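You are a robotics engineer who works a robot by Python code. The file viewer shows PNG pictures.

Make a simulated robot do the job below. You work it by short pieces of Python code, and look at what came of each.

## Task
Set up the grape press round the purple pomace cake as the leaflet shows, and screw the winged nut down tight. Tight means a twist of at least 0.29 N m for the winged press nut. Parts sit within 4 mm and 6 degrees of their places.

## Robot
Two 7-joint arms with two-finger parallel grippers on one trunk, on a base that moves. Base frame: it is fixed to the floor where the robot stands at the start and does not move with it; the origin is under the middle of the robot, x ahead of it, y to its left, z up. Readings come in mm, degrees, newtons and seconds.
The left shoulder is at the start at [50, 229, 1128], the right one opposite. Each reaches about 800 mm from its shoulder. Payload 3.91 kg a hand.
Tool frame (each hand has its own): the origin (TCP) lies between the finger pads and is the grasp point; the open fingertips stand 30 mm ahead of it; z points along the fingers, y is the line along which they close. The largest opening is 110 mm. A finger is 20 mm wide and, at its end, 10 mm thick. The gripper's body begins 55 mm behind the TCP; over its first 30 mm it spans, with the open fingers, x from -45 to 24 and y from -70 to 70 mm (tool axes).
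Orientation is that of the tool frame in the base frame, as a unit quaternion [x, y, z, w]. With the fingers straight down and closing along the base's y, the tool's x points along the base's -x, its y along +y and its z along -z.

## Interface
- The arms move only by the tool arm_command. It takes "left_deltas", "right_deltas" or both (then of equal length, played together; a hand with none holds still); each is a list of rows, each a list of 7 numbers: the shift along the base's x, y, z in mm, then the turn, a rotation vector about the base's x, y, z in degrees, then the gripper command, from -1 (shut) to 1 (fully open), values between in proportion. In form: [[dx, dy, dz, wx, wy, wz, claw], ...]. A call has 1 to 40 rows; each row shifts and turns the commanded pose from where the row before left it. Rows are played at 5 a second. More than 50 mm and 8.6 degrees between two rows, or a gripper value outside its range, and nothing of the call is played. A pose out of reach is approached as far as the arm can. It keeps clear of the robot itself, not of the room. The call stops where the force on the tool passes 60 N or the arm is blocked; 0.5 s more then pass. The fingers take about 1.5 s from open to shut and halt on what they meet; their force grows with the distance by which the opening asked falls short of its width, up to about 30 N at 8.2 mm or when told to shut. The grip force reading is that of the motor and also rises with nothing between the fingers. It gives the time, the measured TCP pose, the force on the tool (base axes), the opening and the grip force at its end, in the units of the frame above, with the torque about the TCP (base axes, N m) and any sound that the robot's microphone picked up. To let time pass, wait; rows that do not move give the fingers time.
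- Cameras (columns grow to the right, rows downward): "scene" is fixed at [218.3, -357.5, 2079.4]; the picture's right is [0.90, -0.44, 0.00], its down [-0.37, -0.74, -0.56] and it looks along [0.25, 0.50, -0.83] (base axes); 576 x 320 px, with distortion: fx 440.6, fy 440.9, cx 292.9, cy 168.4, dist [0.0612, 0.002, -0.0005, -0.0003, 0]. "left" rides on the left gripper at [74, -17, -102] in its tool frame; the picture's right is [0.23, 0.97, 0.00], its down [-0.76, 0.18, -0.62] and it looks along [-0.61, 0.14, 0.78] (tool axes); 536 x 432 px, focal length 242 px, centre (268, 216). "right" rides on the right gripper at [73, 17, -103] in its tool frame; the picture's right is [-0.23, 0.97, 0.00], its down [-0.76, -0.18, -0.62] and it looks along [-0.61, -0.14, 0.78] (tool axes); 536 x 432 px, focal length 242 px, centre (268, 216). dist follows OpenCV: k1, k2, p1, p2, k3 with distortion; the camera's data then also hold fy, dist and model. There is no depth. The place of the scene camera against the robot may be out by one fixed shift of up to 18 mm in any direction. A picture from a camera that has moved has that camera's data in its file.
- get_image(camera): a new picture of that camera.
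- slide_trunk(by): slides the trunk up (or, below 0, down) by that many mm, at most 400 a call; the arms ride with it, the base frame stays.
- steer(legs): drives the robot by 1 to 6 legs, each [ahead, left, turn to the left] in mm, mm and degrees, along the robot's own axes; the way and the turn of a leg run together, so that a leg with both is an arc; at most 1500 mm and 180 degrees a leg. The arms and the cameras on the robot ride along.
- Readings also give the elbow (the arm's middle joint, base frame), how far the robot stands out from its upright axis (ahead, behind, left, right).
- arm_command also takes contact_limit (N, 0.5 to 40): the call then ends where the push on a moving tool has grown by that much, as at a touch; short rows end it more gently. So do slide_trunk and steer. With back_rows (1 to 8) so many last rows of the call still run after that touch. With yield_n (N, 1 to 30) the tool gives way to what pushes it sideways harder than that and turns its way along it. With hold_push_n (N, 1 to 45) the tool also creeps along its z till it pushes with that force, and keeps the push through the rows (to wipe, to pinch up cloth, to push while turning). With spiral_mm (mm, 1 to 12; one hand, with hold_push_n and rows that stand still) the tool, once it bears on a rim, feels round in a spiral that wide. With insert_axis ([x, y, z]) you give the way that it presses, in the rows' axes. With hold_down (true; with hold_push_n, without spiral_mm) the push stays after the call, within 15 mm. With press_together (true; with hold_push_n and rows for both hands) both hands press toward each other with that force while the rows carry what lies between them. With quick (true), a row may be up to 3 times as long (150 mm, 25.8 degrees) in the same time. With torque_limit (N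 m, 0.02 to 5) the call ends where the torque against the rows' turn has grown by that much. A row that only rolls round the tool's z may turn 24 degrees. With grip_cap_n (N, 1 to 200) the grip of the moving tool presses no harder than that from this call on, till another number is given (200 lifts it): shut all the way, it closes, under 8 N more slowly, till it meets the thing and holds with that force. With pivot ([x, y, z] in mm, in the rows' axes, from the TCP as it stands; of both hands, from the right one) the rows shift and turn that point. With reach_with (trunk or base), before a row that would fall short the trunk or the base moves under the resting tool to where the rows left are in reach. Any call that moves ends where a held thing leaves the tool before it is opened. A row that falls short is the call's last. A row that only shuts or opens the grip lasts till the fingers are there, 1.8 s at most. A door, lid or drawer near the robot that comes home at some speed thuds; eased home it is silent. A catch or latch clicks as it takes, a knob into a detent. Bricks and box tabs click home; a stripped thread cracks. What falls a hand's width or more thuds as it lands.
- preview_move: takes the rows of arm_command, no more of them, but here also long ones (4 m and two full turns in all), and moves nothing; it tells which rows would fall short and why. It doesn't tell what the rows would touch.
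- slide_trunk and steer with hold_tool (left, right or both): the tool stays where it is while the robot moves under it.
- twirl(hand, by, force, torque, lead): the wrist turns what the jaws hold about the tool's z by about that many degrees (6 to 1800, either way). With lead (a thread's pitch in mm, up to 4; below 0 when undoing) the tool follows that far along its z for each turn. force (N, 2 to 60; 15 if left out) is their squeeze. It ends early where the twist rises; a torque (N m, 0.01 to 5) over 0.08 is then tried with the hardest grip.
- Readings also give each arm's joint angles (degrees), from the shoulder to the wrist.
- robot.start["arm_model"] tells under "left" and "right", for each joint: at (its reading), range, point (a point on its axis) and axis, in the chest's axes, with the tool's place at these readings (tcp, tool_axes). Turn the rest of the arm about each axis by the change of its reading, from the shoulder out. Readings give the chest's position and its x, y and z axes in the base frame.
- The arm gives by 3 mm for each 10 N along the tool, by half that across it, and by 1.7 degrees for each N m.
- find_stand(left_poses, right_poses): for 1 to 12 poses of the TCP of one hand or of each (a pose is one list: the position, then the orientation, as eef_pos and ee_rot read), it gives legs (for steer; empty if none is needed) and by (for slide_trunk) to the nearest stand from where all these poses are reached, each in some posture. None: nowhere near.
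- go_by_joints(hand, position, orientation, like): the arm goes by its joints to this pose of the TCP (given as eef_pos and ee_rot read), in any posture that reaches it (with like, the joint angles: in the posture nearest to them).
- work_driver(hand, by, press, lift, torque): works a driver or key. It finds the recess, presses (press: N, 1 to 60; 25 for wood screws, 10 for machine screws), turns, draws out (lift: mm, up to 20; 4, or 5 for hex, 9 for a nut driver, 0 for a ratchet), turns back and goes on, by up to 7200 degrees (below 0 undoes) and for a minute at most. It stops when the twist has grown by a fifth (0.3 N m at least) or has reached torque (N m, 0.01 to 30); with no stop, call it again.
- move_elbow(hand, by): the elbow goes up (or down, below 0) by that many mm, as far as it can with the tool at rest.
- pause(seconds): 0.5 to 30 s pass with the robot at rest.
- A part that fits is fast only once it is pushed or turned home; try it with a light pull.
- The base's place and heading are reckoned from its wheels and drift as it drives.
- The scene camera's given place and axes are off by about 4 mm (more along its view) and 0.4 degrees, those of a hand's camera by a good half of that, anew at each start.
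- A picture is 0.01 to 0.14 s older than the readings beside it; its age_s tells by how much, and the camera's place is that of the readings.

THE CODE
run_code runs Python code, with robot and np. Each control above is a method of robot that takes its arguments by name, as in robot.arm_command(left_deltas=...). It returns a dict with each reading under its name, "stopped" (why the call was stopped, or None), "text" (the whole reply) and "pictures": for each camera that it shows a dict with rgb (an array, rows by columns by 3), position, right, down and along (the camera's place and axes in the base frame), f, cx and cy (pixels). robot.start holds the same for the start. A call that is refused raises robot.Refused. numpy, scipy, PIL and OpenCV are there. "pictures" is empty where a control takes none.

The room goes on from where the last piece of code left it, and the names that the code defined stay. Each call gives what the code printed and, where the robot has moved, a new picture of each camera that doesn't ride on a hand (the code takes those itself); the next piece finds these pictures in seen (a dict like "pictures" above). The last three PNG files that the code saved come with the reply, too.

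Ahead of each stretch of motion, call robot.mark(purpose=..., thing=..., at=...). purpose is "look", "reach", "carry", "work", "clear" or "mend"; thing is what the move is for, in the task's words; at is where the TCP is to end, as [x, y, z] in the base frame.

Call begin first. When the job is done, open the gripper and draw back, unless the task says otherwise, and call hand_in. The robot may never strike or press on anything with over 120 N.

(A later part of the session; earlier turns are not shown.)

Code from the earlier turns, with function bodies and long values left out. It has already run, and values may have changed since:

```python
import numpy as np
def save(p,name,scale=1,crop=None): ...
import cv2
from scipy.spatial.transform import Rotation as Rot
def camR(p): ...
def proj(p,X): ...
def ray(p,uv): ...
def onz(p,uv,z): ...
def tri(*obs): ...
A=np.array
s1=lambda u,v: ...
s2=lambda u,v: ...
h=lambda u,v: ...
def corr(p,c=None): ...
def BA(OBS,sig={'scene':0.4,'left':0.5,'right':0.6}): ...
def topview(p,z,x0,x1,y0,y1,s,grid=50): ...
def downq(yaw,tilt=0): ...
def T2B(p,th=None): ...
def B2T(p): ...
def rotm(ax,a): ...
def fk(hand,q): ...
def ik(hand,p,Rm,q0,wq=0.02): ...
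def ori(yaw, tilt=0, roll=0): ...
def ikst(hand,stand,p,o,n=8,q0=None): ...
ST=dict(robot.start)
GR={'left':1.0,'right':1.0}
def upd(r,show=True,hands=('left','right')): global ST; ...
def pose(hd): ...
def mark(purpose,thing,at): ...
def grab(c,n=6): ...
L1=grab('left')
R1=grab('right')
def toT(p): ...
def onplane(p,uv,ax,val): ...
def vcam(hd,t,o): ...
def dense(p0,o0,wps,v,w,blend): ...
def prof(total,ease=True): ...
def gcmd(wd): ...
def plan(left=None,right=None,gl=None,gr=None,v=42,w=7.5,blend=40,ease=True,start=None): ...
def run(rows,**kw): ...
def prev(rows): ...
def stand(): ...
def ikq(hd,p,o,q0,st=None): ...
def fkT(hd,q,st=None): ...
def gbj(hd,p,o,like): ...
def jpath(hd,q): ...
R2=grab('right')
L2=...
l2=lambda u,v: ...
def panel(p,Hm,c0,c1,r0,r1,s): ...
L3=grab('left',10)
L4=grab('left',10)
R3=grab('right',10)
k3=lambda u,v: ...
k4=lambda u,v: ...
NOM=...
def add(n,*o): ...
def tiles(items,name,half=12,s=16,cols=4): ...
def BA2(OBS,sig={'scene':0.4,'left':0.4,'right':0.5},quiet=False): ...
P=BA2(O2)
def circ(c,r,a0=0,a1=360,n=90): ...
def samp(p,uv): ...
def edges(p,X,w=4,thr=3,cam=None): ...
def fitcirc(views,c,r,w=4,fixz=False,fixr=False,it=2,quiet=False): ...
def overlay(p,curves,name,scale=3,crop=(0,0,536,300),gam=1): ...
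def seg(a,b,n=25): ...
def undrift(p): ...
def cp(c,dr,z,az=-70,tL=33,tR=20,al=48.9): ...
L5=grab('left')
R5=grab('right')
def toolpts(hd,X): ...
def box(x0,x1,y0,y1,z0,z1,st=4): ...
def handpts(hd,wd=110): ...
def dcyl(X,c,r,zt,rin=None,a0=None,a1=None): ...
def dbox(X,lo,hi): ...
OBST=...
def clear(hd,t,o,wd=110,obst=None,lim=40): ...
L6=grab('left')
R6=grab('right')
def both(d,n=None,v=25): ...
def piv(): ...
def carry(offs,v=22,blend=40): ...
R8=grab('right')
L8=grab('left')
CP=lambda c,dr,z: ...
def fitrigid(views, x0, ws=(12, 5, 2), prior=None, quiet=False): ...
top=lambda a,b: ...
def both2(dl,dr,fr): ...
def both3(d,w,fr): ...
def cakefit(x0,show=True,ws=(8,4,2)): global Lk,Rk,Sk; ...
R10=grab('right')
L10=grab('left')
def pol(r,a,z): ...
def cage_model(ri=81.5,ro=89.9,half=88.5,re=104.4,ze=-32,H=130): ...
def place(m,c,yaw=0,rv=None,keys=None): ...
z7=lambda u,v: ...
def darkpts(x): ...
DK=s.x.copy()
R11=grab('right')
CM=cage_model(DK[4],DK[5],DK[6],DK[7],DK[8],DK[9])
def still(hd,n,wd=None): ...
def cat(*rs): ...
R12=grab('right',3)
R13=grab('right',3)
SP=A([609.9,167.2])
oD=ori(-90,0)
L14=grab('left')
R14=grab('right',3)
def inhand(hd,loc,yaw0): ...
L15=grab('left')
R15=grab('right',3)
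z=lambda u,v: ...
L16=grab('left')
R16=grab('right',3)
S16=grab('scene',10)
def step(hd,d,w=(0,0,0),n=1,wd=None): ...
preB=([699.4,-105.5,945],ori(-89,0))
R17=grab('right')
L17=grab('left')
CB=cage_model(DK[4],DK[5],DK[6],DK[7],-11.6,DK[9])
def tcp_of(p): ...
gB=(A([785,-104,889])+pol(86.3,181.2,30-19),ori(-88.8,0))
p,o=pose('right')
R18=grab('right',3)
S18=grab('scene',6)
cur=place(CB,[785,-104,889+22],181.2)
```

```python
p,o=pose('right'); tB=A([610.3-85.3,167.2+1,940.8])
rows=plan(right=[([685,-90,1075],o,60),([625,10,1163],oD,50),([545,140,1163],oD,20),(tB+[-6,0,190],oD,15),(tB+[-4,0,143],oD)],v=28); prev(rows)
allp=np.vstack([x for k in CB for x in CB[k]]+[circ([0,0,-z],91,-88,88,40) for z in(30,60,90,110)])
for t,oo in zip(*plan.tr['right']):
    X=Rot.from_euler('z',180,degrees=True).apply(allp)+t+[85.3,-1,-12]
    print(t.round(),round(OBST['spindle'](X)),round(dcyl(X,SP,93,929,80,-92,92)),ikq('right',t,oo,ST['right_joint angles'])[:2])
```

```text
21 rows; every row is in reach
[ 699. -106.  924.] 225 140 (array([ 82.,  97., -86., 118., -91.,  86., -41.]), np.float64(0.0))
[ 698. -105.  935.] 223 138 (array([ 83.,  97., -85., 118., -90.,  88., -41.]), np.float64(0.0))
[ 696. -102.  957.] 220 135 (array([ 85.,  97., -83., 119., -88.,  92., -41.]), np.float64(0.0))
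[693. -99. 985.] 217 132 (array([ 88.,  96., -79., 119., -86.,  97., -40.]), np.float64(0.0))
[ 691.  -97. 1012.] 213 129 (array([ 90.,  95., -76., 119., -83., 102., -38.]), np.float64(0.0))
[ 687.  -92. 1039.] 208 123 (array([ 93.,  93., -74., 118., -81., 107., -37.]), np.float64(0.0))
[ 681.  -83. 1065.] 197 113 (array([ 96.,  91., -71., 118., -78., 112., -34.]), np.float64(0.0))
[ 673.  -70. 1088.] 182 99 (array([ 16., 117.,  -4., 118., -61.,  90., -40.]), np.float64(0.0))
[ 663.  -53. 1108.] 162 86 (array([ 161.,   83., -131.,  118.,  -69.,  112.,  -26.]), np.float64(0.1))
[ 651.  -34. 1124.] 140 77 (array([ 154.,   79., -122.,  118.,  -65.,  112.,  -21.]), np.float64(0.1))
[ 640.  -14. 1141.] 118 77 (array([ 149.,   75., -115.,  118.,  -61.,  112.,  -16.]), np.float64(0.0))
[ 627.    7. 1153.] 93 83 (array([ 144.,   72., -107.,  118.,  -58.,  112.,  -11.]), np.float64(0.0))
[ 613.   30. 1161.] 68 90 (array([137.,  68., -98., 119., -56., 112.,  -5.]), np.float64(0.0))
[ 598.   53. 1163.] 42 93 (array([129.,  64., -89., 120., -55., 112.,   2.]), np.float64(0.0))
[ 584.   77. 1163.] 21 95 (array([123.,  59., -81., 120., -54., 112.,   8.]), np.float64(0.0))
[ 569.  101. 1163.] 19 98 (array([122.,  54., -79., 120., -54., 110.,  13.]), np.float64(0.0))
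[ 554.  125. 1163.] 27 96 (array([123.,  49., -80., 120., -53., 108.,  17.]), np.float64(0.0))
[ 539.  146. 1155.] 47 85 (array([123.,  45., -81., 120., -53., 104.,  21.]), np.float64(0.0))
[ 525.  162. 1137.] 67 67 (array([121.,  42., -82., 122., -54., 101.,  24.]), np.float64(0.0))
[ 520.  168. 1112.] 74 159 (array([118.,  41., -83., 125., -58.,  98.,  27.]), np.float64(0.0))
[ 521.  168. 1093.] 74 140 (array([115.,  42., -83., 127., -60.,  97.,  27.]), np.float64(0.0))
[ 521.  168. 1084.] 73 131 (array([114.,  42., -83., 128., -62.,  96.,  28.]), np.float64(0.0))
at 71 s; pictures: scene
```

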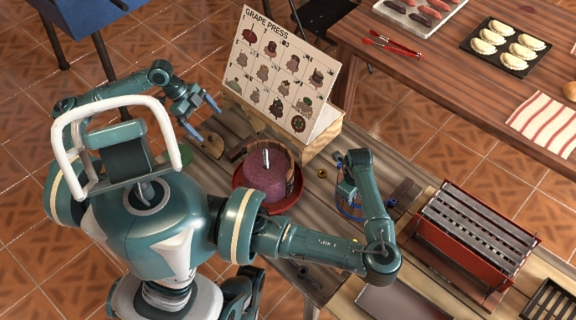

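```python
upd(robot.slide_trunk(by=130))
p,o=pose('right')
rows=plan(right=[([640,-10,1165],oD,50),([545,140,1165],oD,20),(tB+[-6,0,190],oD,15),(tB+[-4,0,143],oD)],v=28); r=prev(rows)
for t,oo in list(zip(*plan.tr['right'])):
    X=Rot.from_euler('z',180,degrees=True).apply(allp)+t+[85.3,-1,-12]
    assert OBST['spindle'](X)>15 and dcyl(X,SP,93,929,80,-92,92)>12
if 'every row' in r['text']:
    run(rows)
    L19=grab('left');R19=grab('right',3);S19=grab('scene')
    def bluepose():
        c,rv=inhand('right',[85.3,-1,-12],-90); return c,rv*Rot.from_euler('z',180,degrees=True)
    c,rv=bluepose();print(c)
    cur=place(CB,c,rv=rv)+place(CM,[610.3,167.2,928.8],0,keys=['to','eye'])+[seg([*SP,906],[*SP,1003])]
    overlay(L19,cur,'l.png',5,(140,0,400,220));overlay(R19,cur,'r.png',2.5);overlay(S19,cur,'s.png',9,(205,105,325,215))
```

```text
stopped: the arm was blocked (the scanner: something stands in the trunk's way); the commanded pose is now the measured one | t 72.2
  left p [ 549.98  366.75 1041.5 ] z [ 0.198 -0.533 -0.823] xaz 110.2 F [-0.1 -0.2 -0.3] T [-0.04 -0.01  0.  ] w 110.0 gf 0.0 
     q [76.5, 35.7, -62.7, 107.0, 101.9, -81.2, -29.0] elb [ 283.  627. 1091.]
  right p [ 698.9  -107.31  936.1 ] z [-0.002 -0.001 -1.   ] xaz 91.3 F [ 1.   0.6 -3.4] T [0.01 0.1  0.  ] w 9.3 gf 30.1 
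     q [87.1, 97.1, -90.5, 118.4, -91.4, 86.9, -41.2] elb [ 490. -321. 1145.]
  >> ['stops so far: 2, the hardest at 85 N', "stopped: the arm was blocked (the scanner: something stands in the trunk's way); the commanded pose is now the measured one"]
21 rows; every row is in reach
stopped: None | t 77.5
  right p [ 519.62  169.34 1084.9 ] z [ 0.008 -0.002 -1.   ] xaz 90.3 F [-0.1  0.1 -4.4] T [0.01 0.1  0.  ] w 9.3 gf 30.4 
     q [123.8, 41.4, -95.8, 129.4, -60.2, 87.5, 24.5] elb [ 628. -109. 1278.]
  >> ["right joints allow a turn about the tool's z of: [180.0, -210.0]", 'stops so far: 2, the hardest at 85 N']
[ 605.02  168.71 1073.61]
at 78 s; pictures: scene, l.png, r.png, s.png
```

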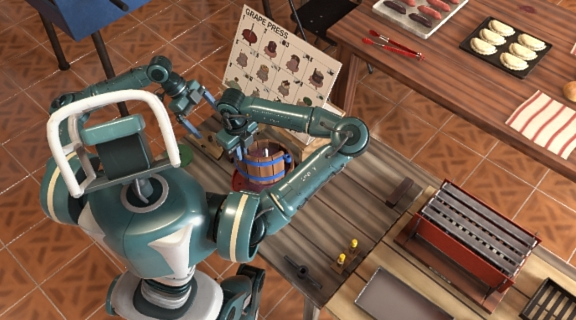

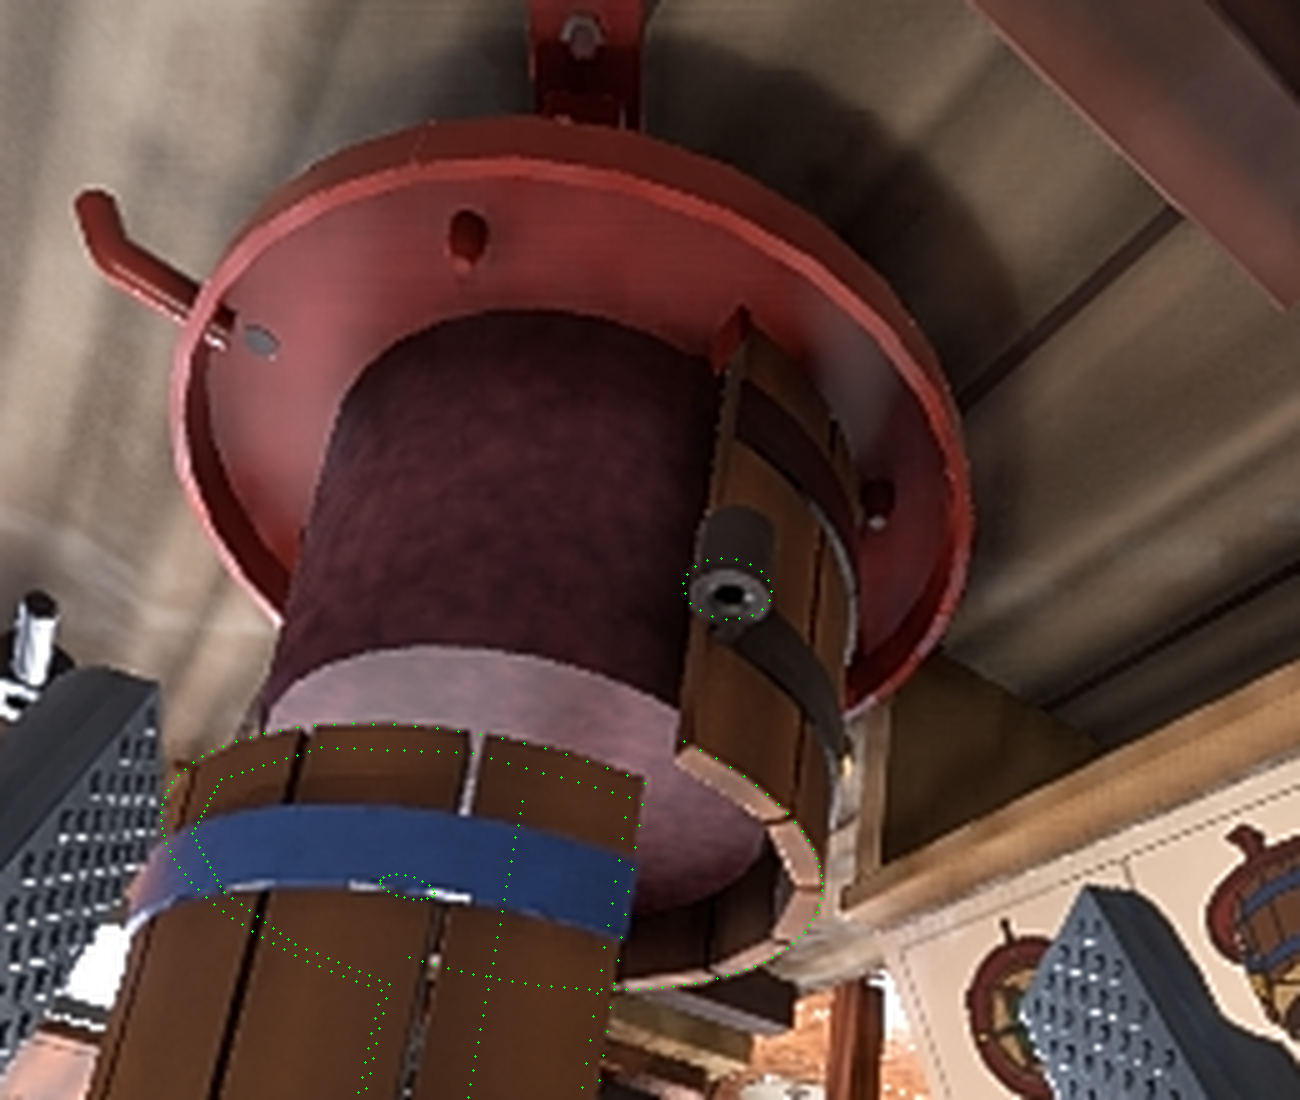

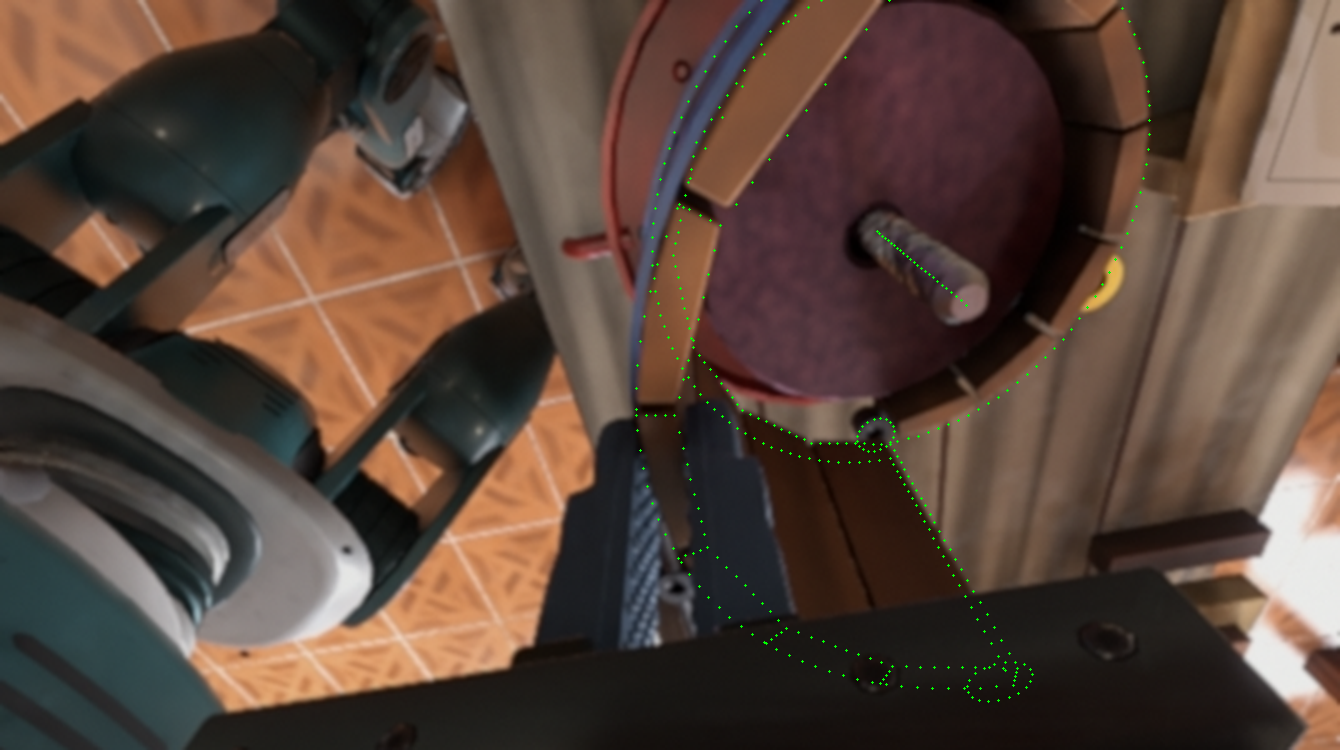

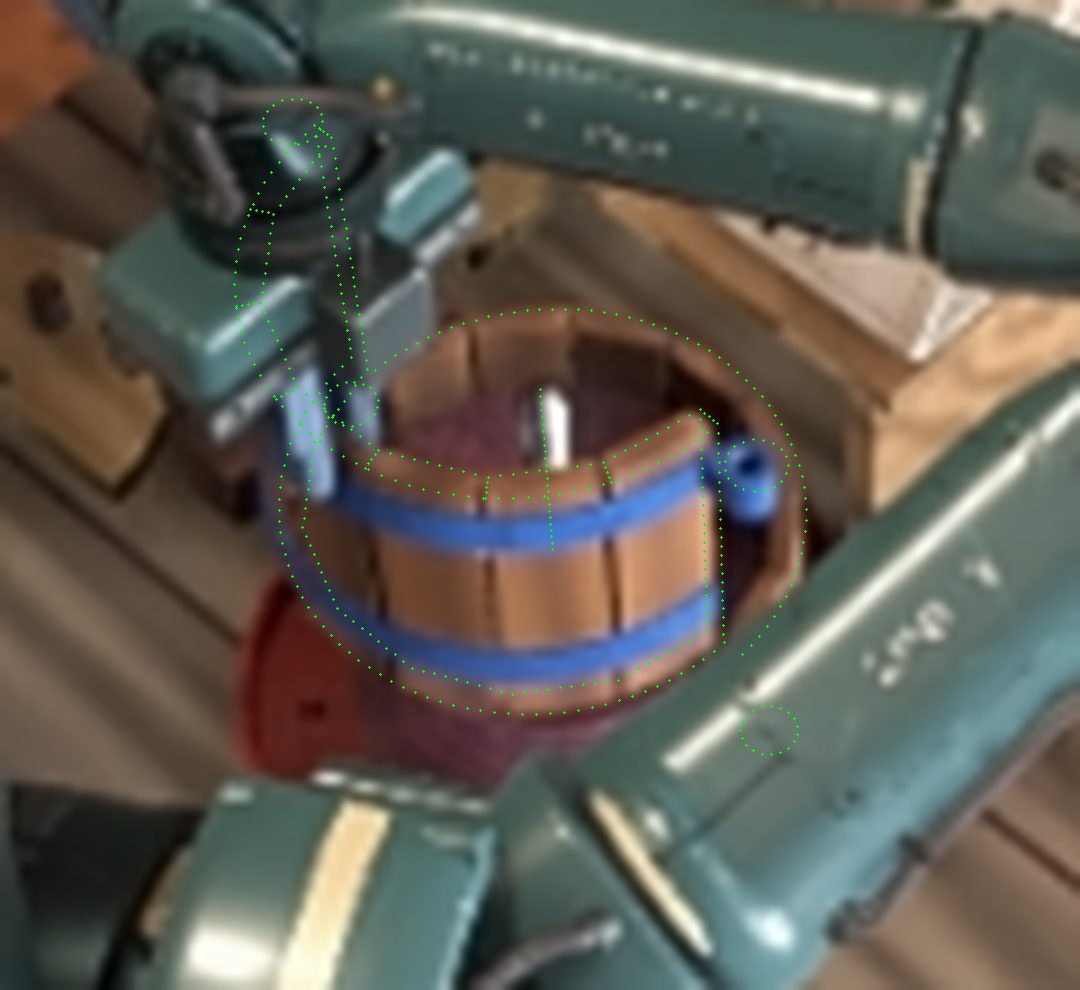

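```python
NOM['left']['position']=A([73.8,-17.6,-102.4]);NOM['right']['position']=A([72.4,17.3,-103.4])
def sync(pic,wgt=0.65):
    hd=pic['cam']; t,o=tcp_of(pic); p,_=pose(hd); ST[hd+'_eef_pos']=list(T2B(p*(1-wgt)+t*wgt)); print('sync',hd,p,'->',pose(hd)[0])
sync(R19)
print(ST['trunk travel left (down, up)'],stand())
run(plan(right=[(tB+[-3.5,0,110],oD,10),(tB+[-1,0,20],oD)],v=10))
L20=grab('left');R20=grab('right',3);S20=grab('scene');sync(R20)
c,rv=bluepose();print(c)
cur=place(CB,c,rv=rv,keys=['to','eye','bo'])+place(CM,[610.3,167.2,928.8],0,keys=['to','eye'])+[seg([*SP,906],[*SP,1003])]
overlay(L20,cur,'l.png',6,(170,20,370,210),.8);overlay(R20,cur,'r.png',2.5)
```

```text
sync right [ 519.62  169.34 1084.9 ] -> [ 519.47  170.03 1084.55]
[-364.0, 139.0] [np.float64(203.65174661914108), np.float64(134.73669173233085), 28.700000000000003, np.float64(1143.0999999999997)]
stopped: None | t 80.8
  right p [525.69 167.28 959.  ] z [-0.003 -0.002 -1.   ] xaz 89.8 F [ 0.5  0.1 -4.3] T [0.03 0.12 0.01] w 9.3 gf 30.1 
     q [110.1, 40.9, -109.2, 135.3, -83.1, 75.4, 29.9] elb [ 654.  -95. 1221.]
  >> ["right joints allow a turn about the tool's z of: [140.0, -200.0]", 'stops so far: 2, the hardest at 85 N']
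sync right [525.69 167.28 959.  ] -> [524.89 167.31 958.4 ]
[610.14 166.06 946.12]
at 81 s; pictures: scene, l.png, r.png
```

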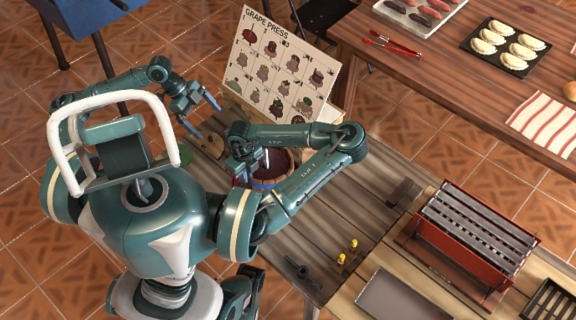

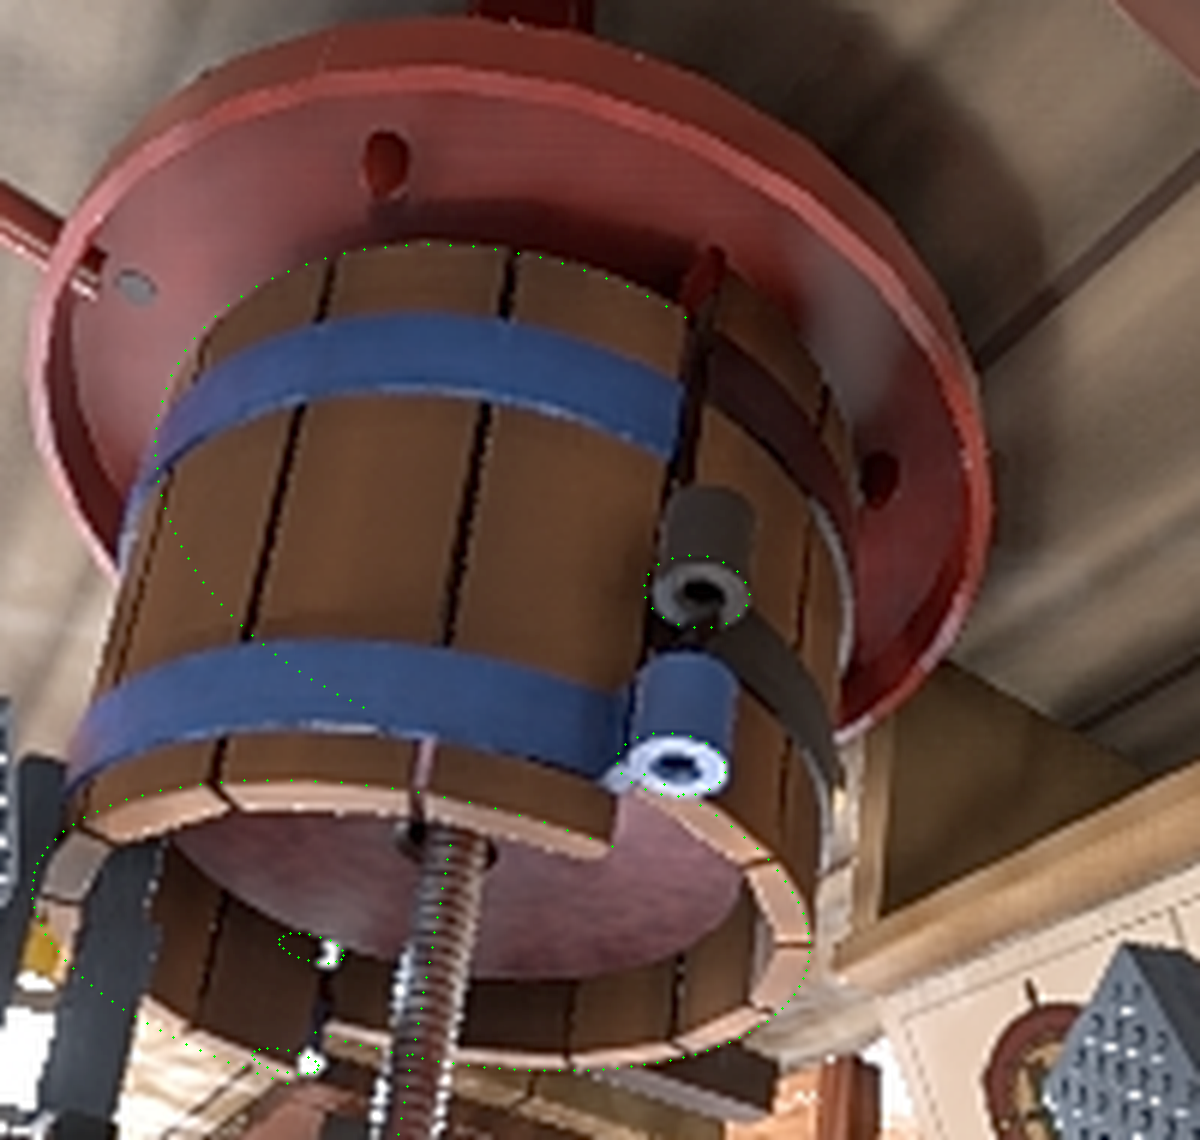

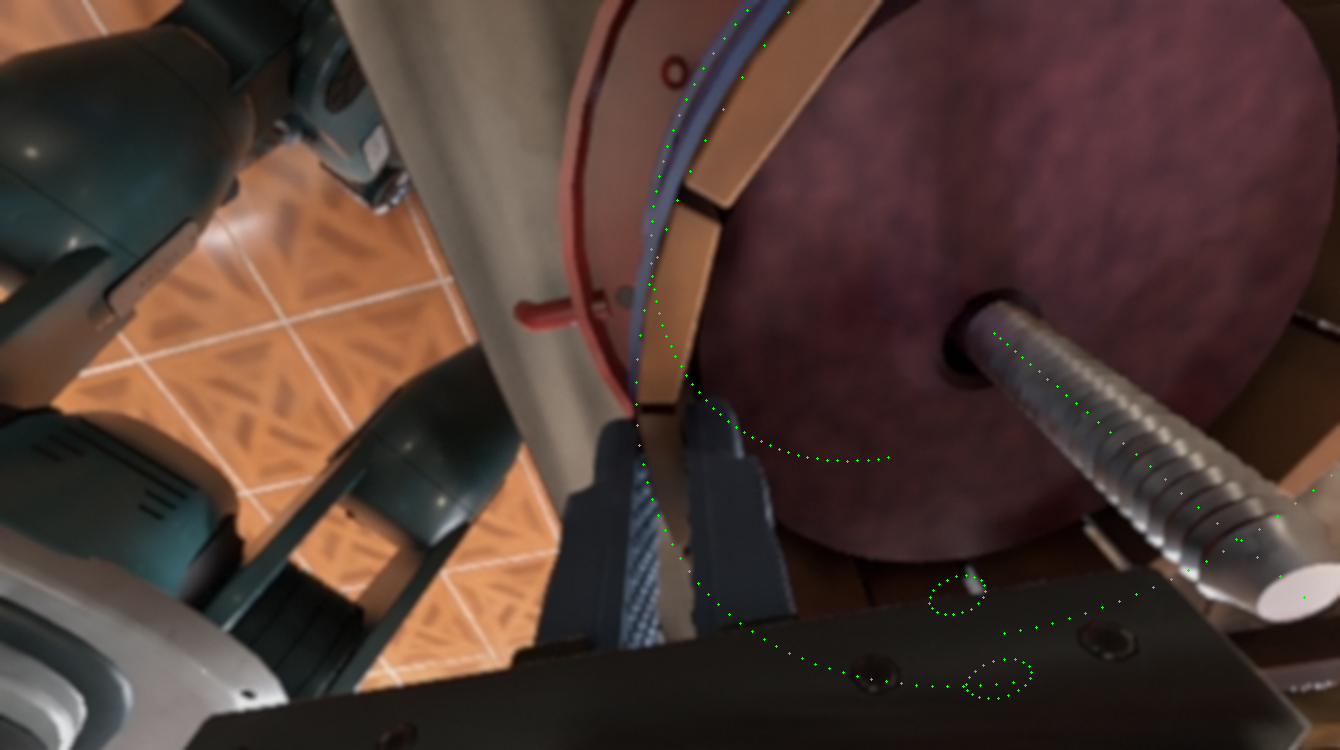

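```python
p,o=pose('right')
r=run(plan(right=[(p+[-0.2,1,-4],o,1),(p+[-0.2,1,-21],o)],v=2.5,ease=False),contact_limit=7)
L21=grab('left');R21=grab('right',3);S21=grab('scene');sync(R21)
fitcirc([(L21,0,360)],[610.3,272,917.2],9.1,fixz=True,w=2)
cur=place(CB,[610.3,167.2,928.8],180,keys=['to','eye','bo'])+place(CM,[610.3,167.2,928.8],0,keys=['to'])
overlay(L21,cur,'l.png',6,(170,20,370,210),.8)
```

```text
stopped: None | t 82.9
  right p [523.43 169.45 940.9 ] z [ 0.002 -0.003 -1.   ] xaz 89.7 F [ 0.6 -0.8  0.8] T [-0.03  0.03 -0.08] w 9.3 gf 29.8 
     q [107.6, 39.7, -110.9, 135.2, -87.0, 74.1, 31.7] elb [ 655.  -84. 1213.]
  >> ["right joints allow a turn about the tool's z of: [140.0, -200.0]", 'stops so far: 2, the hardest at 85 N']
sync right [523.43 169.45 940.9 ] -> [524.14 169.41 940.14]
circle [610.11 272.92 917.2    9.12] n 72 med 0.13
at 83 s; pictures: scene, l.png
```

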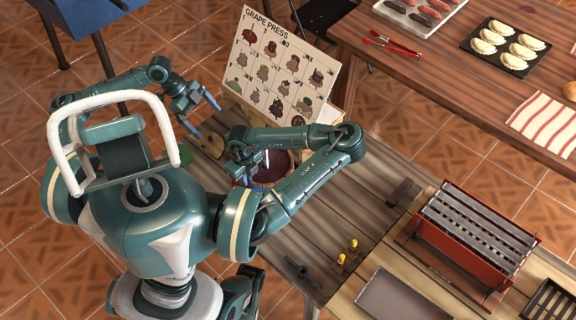

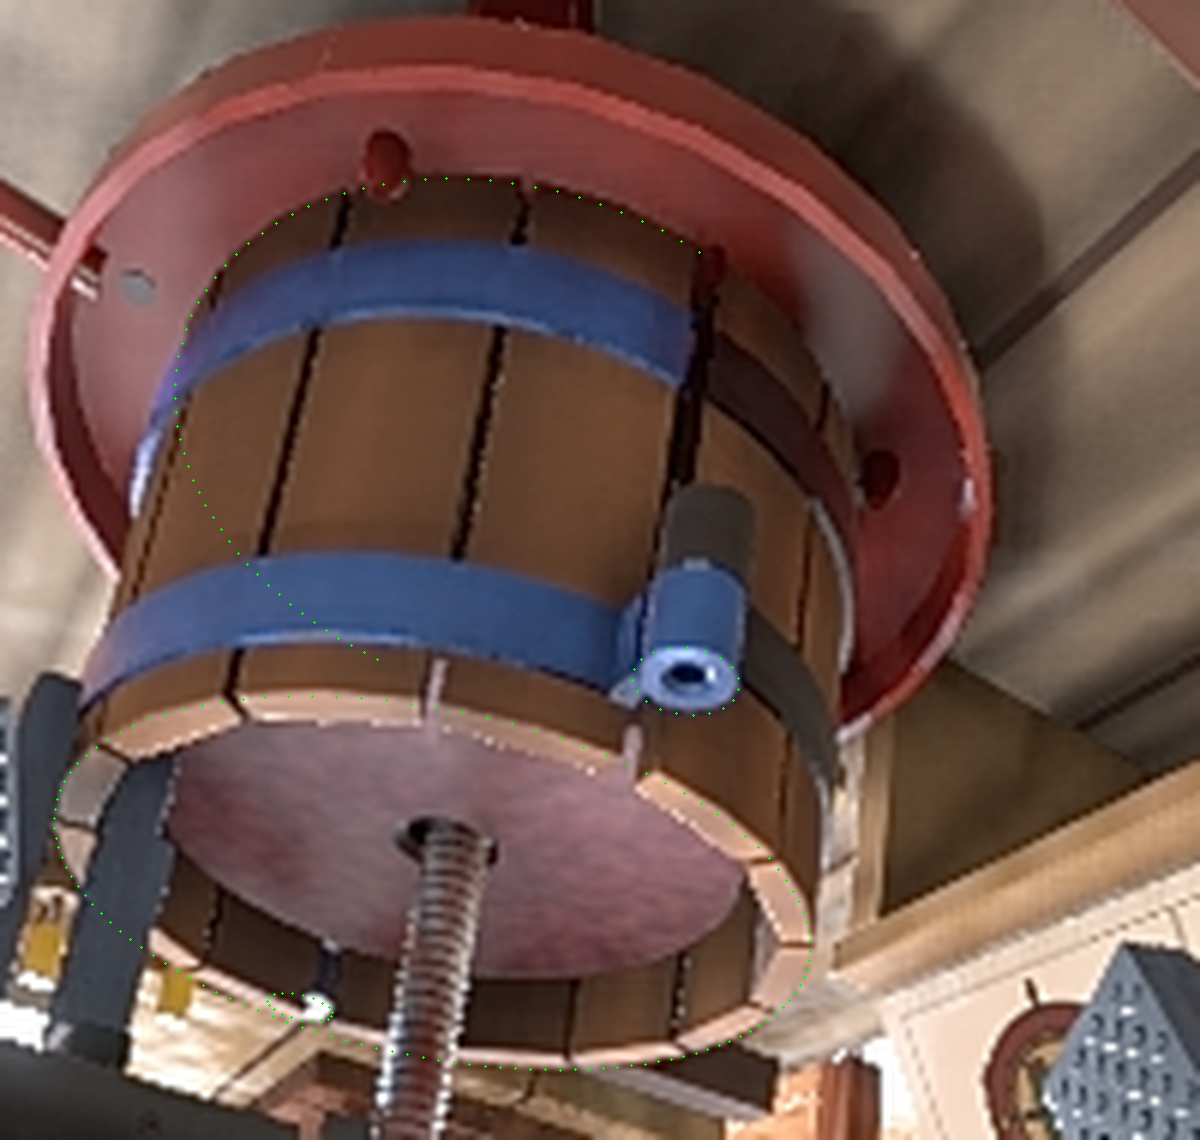

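```python
fitcirc([(L20,0,360)],[610.3,272,896.8],9.1,fixz=True,w=2)
fitcirc([(L21,100,175)],[610.3,167.2,928.8],90.2,fixz=True,fixr=True,w=2)
fitcirc([(L21,-40,85)],[610.3,167.2,928.8],90.2,fixz=True,fixr=True,w=2)
p1=fitcirc([(R3,0,360),(R17,0,360),(R18,0,360),(L4,0,360)],P['pin1'],7,w=2)
p2=fitcirc([(R3,0,360),(R18,150,300),(L4,0,360)],P['pin2'],7,w=2)
cur=[]
for q in(p1,p2): cur+=[circ(q[:3],7,n=16),circ(q[:3]-[0,0,26],7,n=16),circ([*q[:2],800],8,n=16),circ([*q[:2],765],8,n=16)]
overlay(R18,cur,'r.png',12,(140,175,240,265),.7);overlay(L10,cur,'l.png',16,(160,150,220,205),.7)
```

```text
circle [611.73 271.28 896.8    9.13] n 72 med 0.12
circle [609.85 168.65 928.8   90.2 ] n 15 med 0.24
circle [609.23 169.29 928.8   90.2 ] n 25 med 0.48
circle [ 559.07 -195.42  840.17    8.12] n 288 med 0.55
circle [ 621.62 -193.54  840.25    7.93] n 174 med 0.46
at 83 s; pictures: r.png, l.png
```

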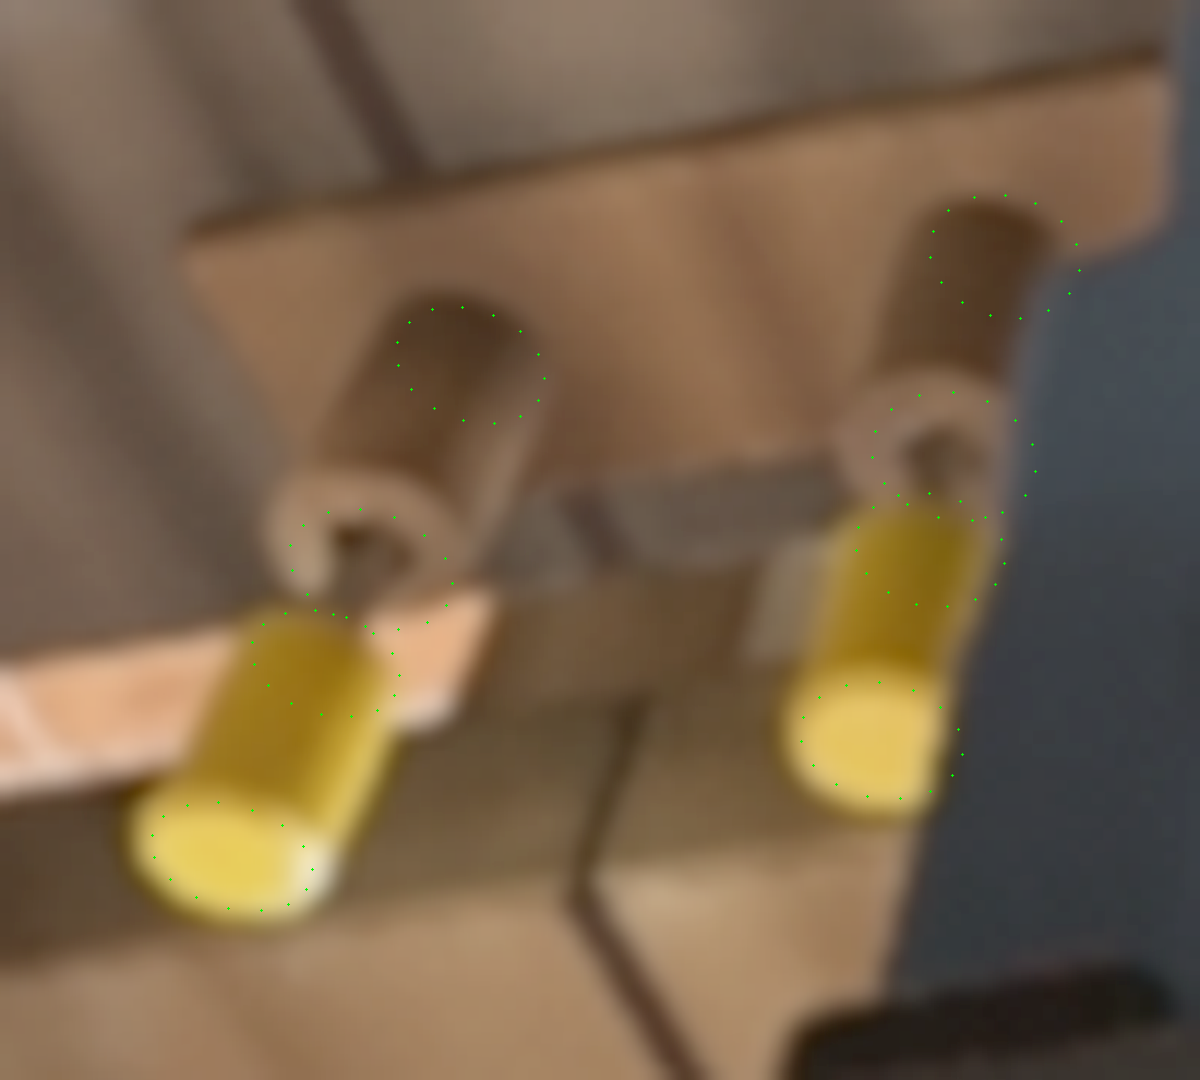

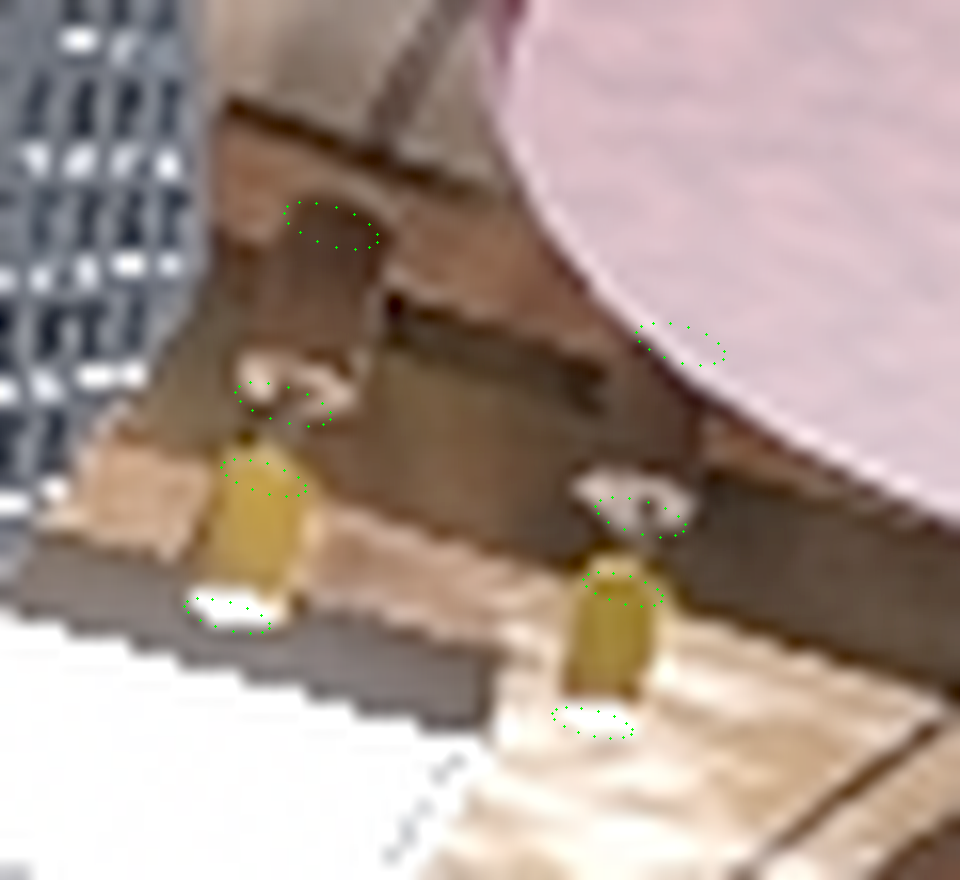

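```python
mark('clear','cage half with blue hoops',[524,168,985])
run(cat(step('right',[0.6,-0.9,0]),still('right',1,32)))
pin1=A([559.3,-195.0,840.3]);pin2=A([621.5,-193.2,840.3])
preP=(pin2+[0,0,55],oD)
mark('reach','cage pin',pin2+[0,0,9])
p,o=pose('right')
rows=plan(right=[(p+[0,0,50],o,22),([535,85,1005],oD,40),([610,-150,960],oD,50),preP],gr=40,v=28); prev(rows)
for t,oo in zip(*plan.tr['right']):
    c=clear('right',t,oo,40,{'spindle':OBST['spindle']},25)
    if c: print(t.round(),c)
    assert all(x>10 for x in c.values())
run(rows)
R22=grab('right');L22=grab('left');S22=grab('scene');sync(R22)
q=fitcirc([(R22,0,360)],pin2,8,fixz=True,w=4)
overlay(R22,[circ(pin2,8,n=20),circ(pin1,8,n=20)],'r.png',3)
overlay(S22,place(CB,[610.3,167.2,928.8],180,keys=['eye']),'s.png',14,(225,130,310,200))
```

```text
stopped: None | t 83.5
  right p [524.44 168.2  939.8 ] z [-0.004  0.002 -1.   ] xaz 89.7 F [-0.7 -0.2  0.3] T [-0.02  0.01  0.01] w 32.9 gf 0.1 
     q [107.4, 40.5, -111.1, 135.4, -87.2, 73.7, 31.1] elb [ 655.  -90. 1212.]
  >> ["right joints allow a turn about the tool's z of: [140.0, -200.0]", 'stops so far: 2, the hardest at 85 N']
18 rows; right hand would fall short: row 6, 7, 8, 9, 10 (row 6: joint 4 at its end (1 is at the shoulder); short by 19.0 mm and 0.0 degrees; another posture of the arm reaches the last pose; with reach_with the robot looks for a place from which the rows are in reach)
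[524. 168. 940.] {'body-spindle': 20}
[524. 168. 951.] {'body-spindle': 20}
stopped: None | t 85.1
  right p [ 537.69   88.6  1002.3 ] z [ 0.001 -0.004 -1.   ] xaz 90.1 F [-0.5 -0.1  0. ] T [-0.04  0.01 -0.01] w 40.1 gf 0.1 
     q [117.3, 61.3, -106.3, 143.9, -75.9, 84.7, 18.7] elb [ 615. -202. 1216.]
  >> ['right hand out of reach, approached as far as the arm can: row 6 (row 6: joint 4 at its end (1 is at the shoulder); short by 19.0 mm and 0.0 degrees)', "right joints allow a turn about the tool's z of: [160.0, -190.0]", 'stops so far: 2, the hardest at 85 N']
sync right [ 537.69   88.6  1002.3 ] -> [ 537.72   88.49 1001.85]
circle [ 621.59 -191.44  840.3    12.74] n 66 med 0.72
at 85 s; pictures: scene, r.png, s.png
```

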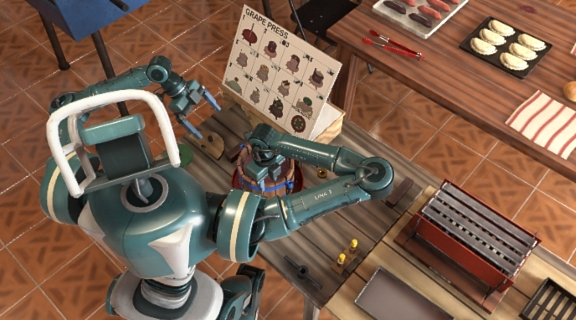

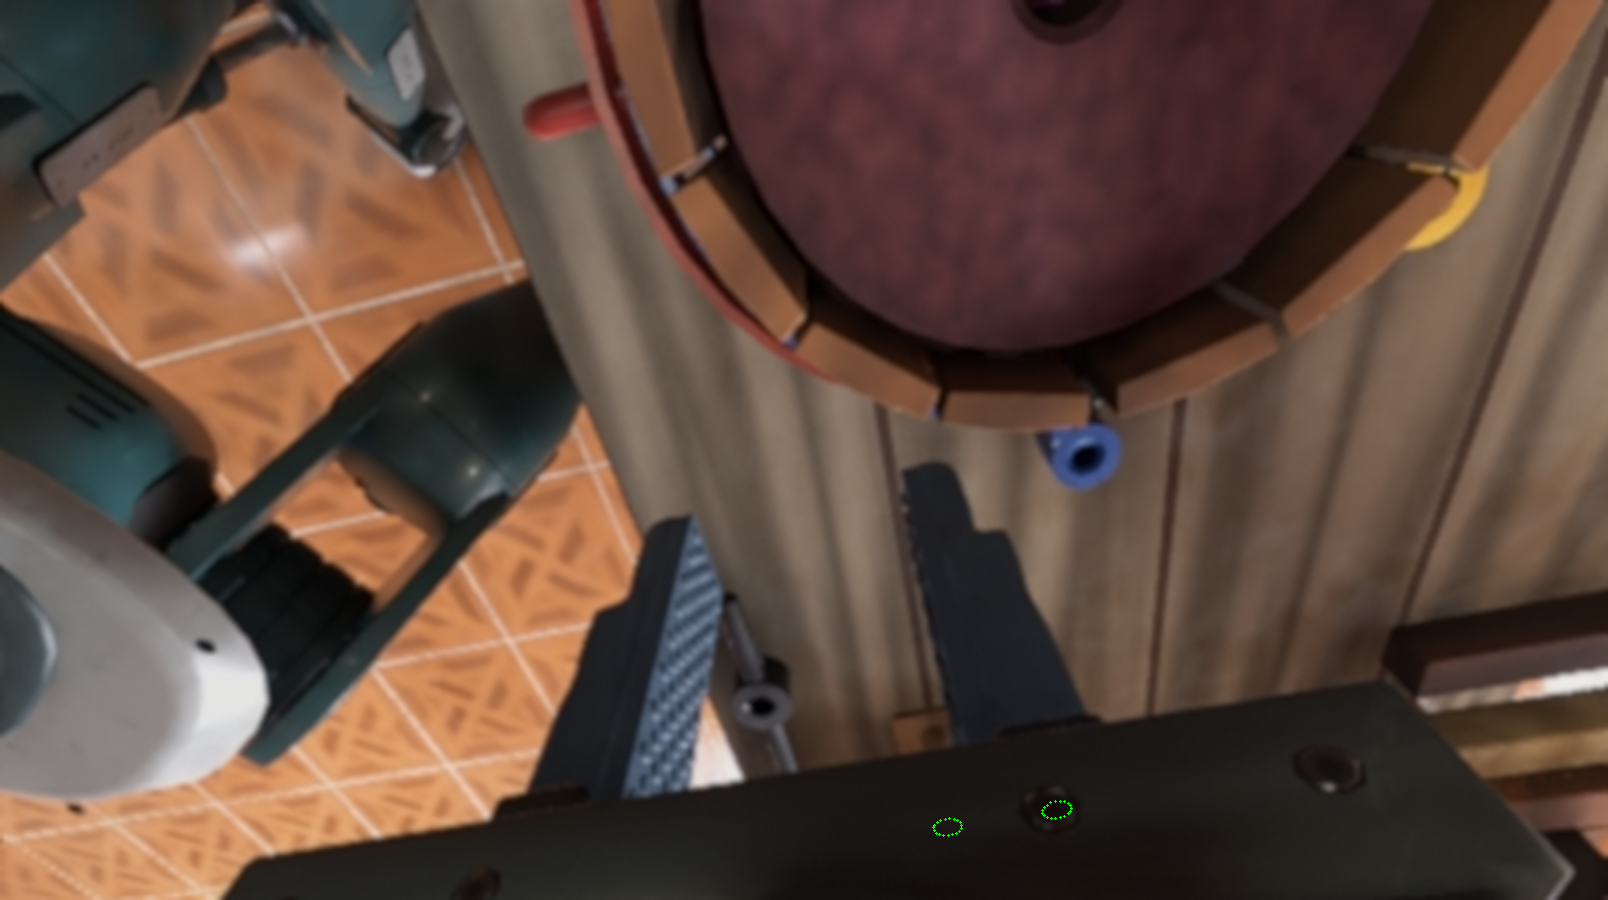

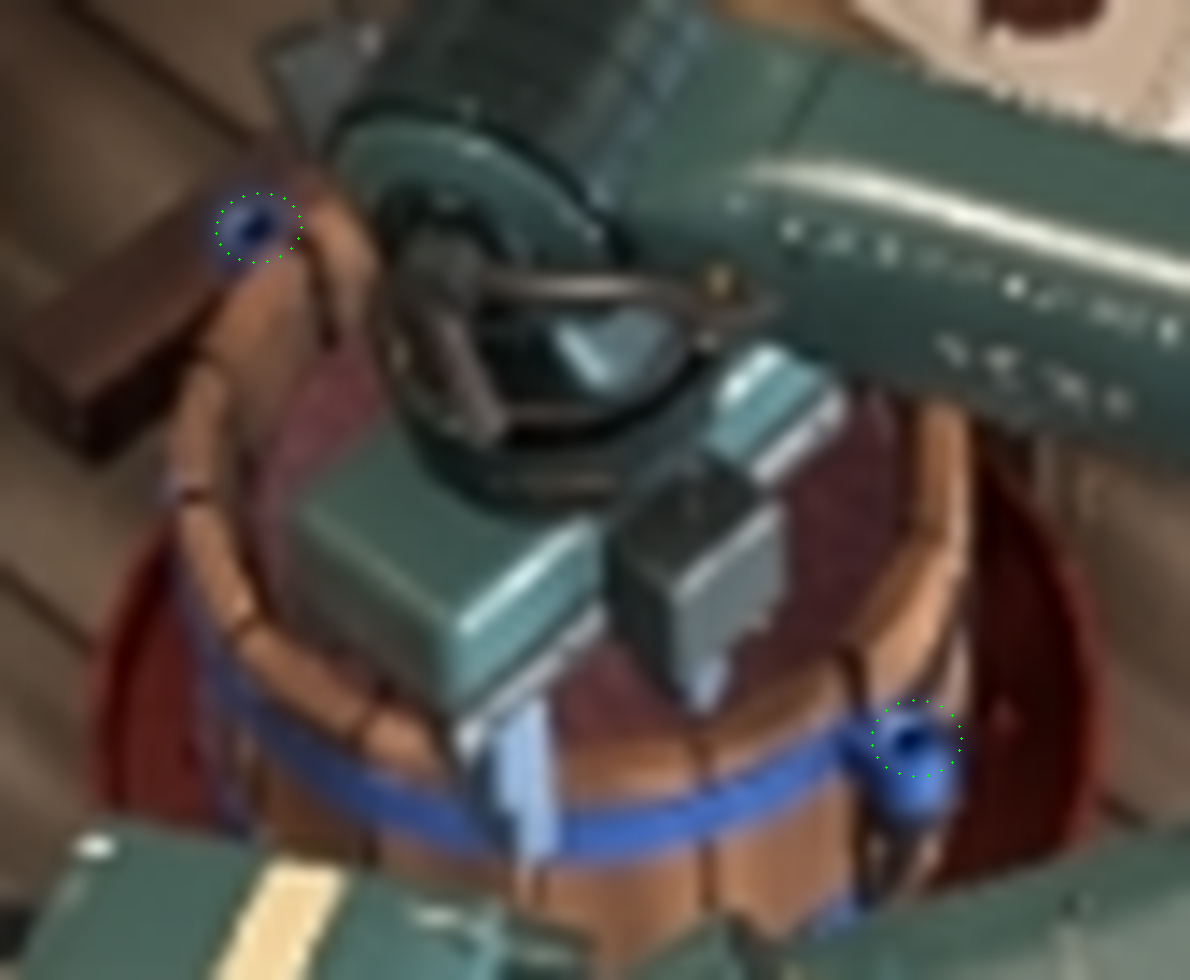

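```python
eR=fitcirc([(R22,160,380)],[610.3,62.5,917.2],9.1,fixz=True,fixr=True,w=3)
eL=fitcirc([(L22,0,360)],[610.3,272,917.2],9.1,fixz=True,w=2)
def go(rows,**kw):
    r=robot.preview_move(**rows)
    if 'every row' not in r['text']: raise RuntimeError(r['text'])
    r=run(rows,**kw)
    if r['stopped'] and 'contact_limit' not in kw and 'torque_limit' not in kw: raise RuntimeError(r['stopped'])
    return r
go(plan(right=[([620,15,1000],oD,50),([622,-160,950],oD,40),preP],gr=40,v=30))
R23=grab('right');sync(R23)
q=fitcirc([(R23,0,360)],pin2,8,fixz=True,w=4);q1=fitcirc([(R23,0,360)],pin1,8,fixz=True,w=4)
overlay(R23,[circ(pin2,8,n=20),circ(pin1,8,n=20)],'r.png',3)
```

```text
circle [611.4   62.48 917.2    9.1 ] n 44 med 0.1
circle [610.07 271.61 917.2    9.19] n 72 med 0.11
stopped: None | t 88.3
  right p [ 621.56 -196.69  894.8 ] z [-0.006  0.001 -1.   ] xaz 90.1 F [-0.5 -0.8  0. ] T [0.02 0.02 0.01] w 40.1 gf 0.1 
     q [109.2, 122.9, -113.5, 125.9, -102.4, 90.5, -56.3] elb [ 362. -347. 1087.]
  >> ["right joints allow a turn about the tool's z of: [230.0, -110.0]", 'stops so far: 2, the hardest at 85 N']
sync right [ 621.56 -196.69  894.8 ] -> [ 622.49 -196.36  894.11]
circle [ 622.26 -193.26  840.3     6.67] n 72 med 0.34
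circle [ 559.27 -195.21  840.3     7.13] n 72 med 0.32
at 88 s; pictures: scene, r.png
```

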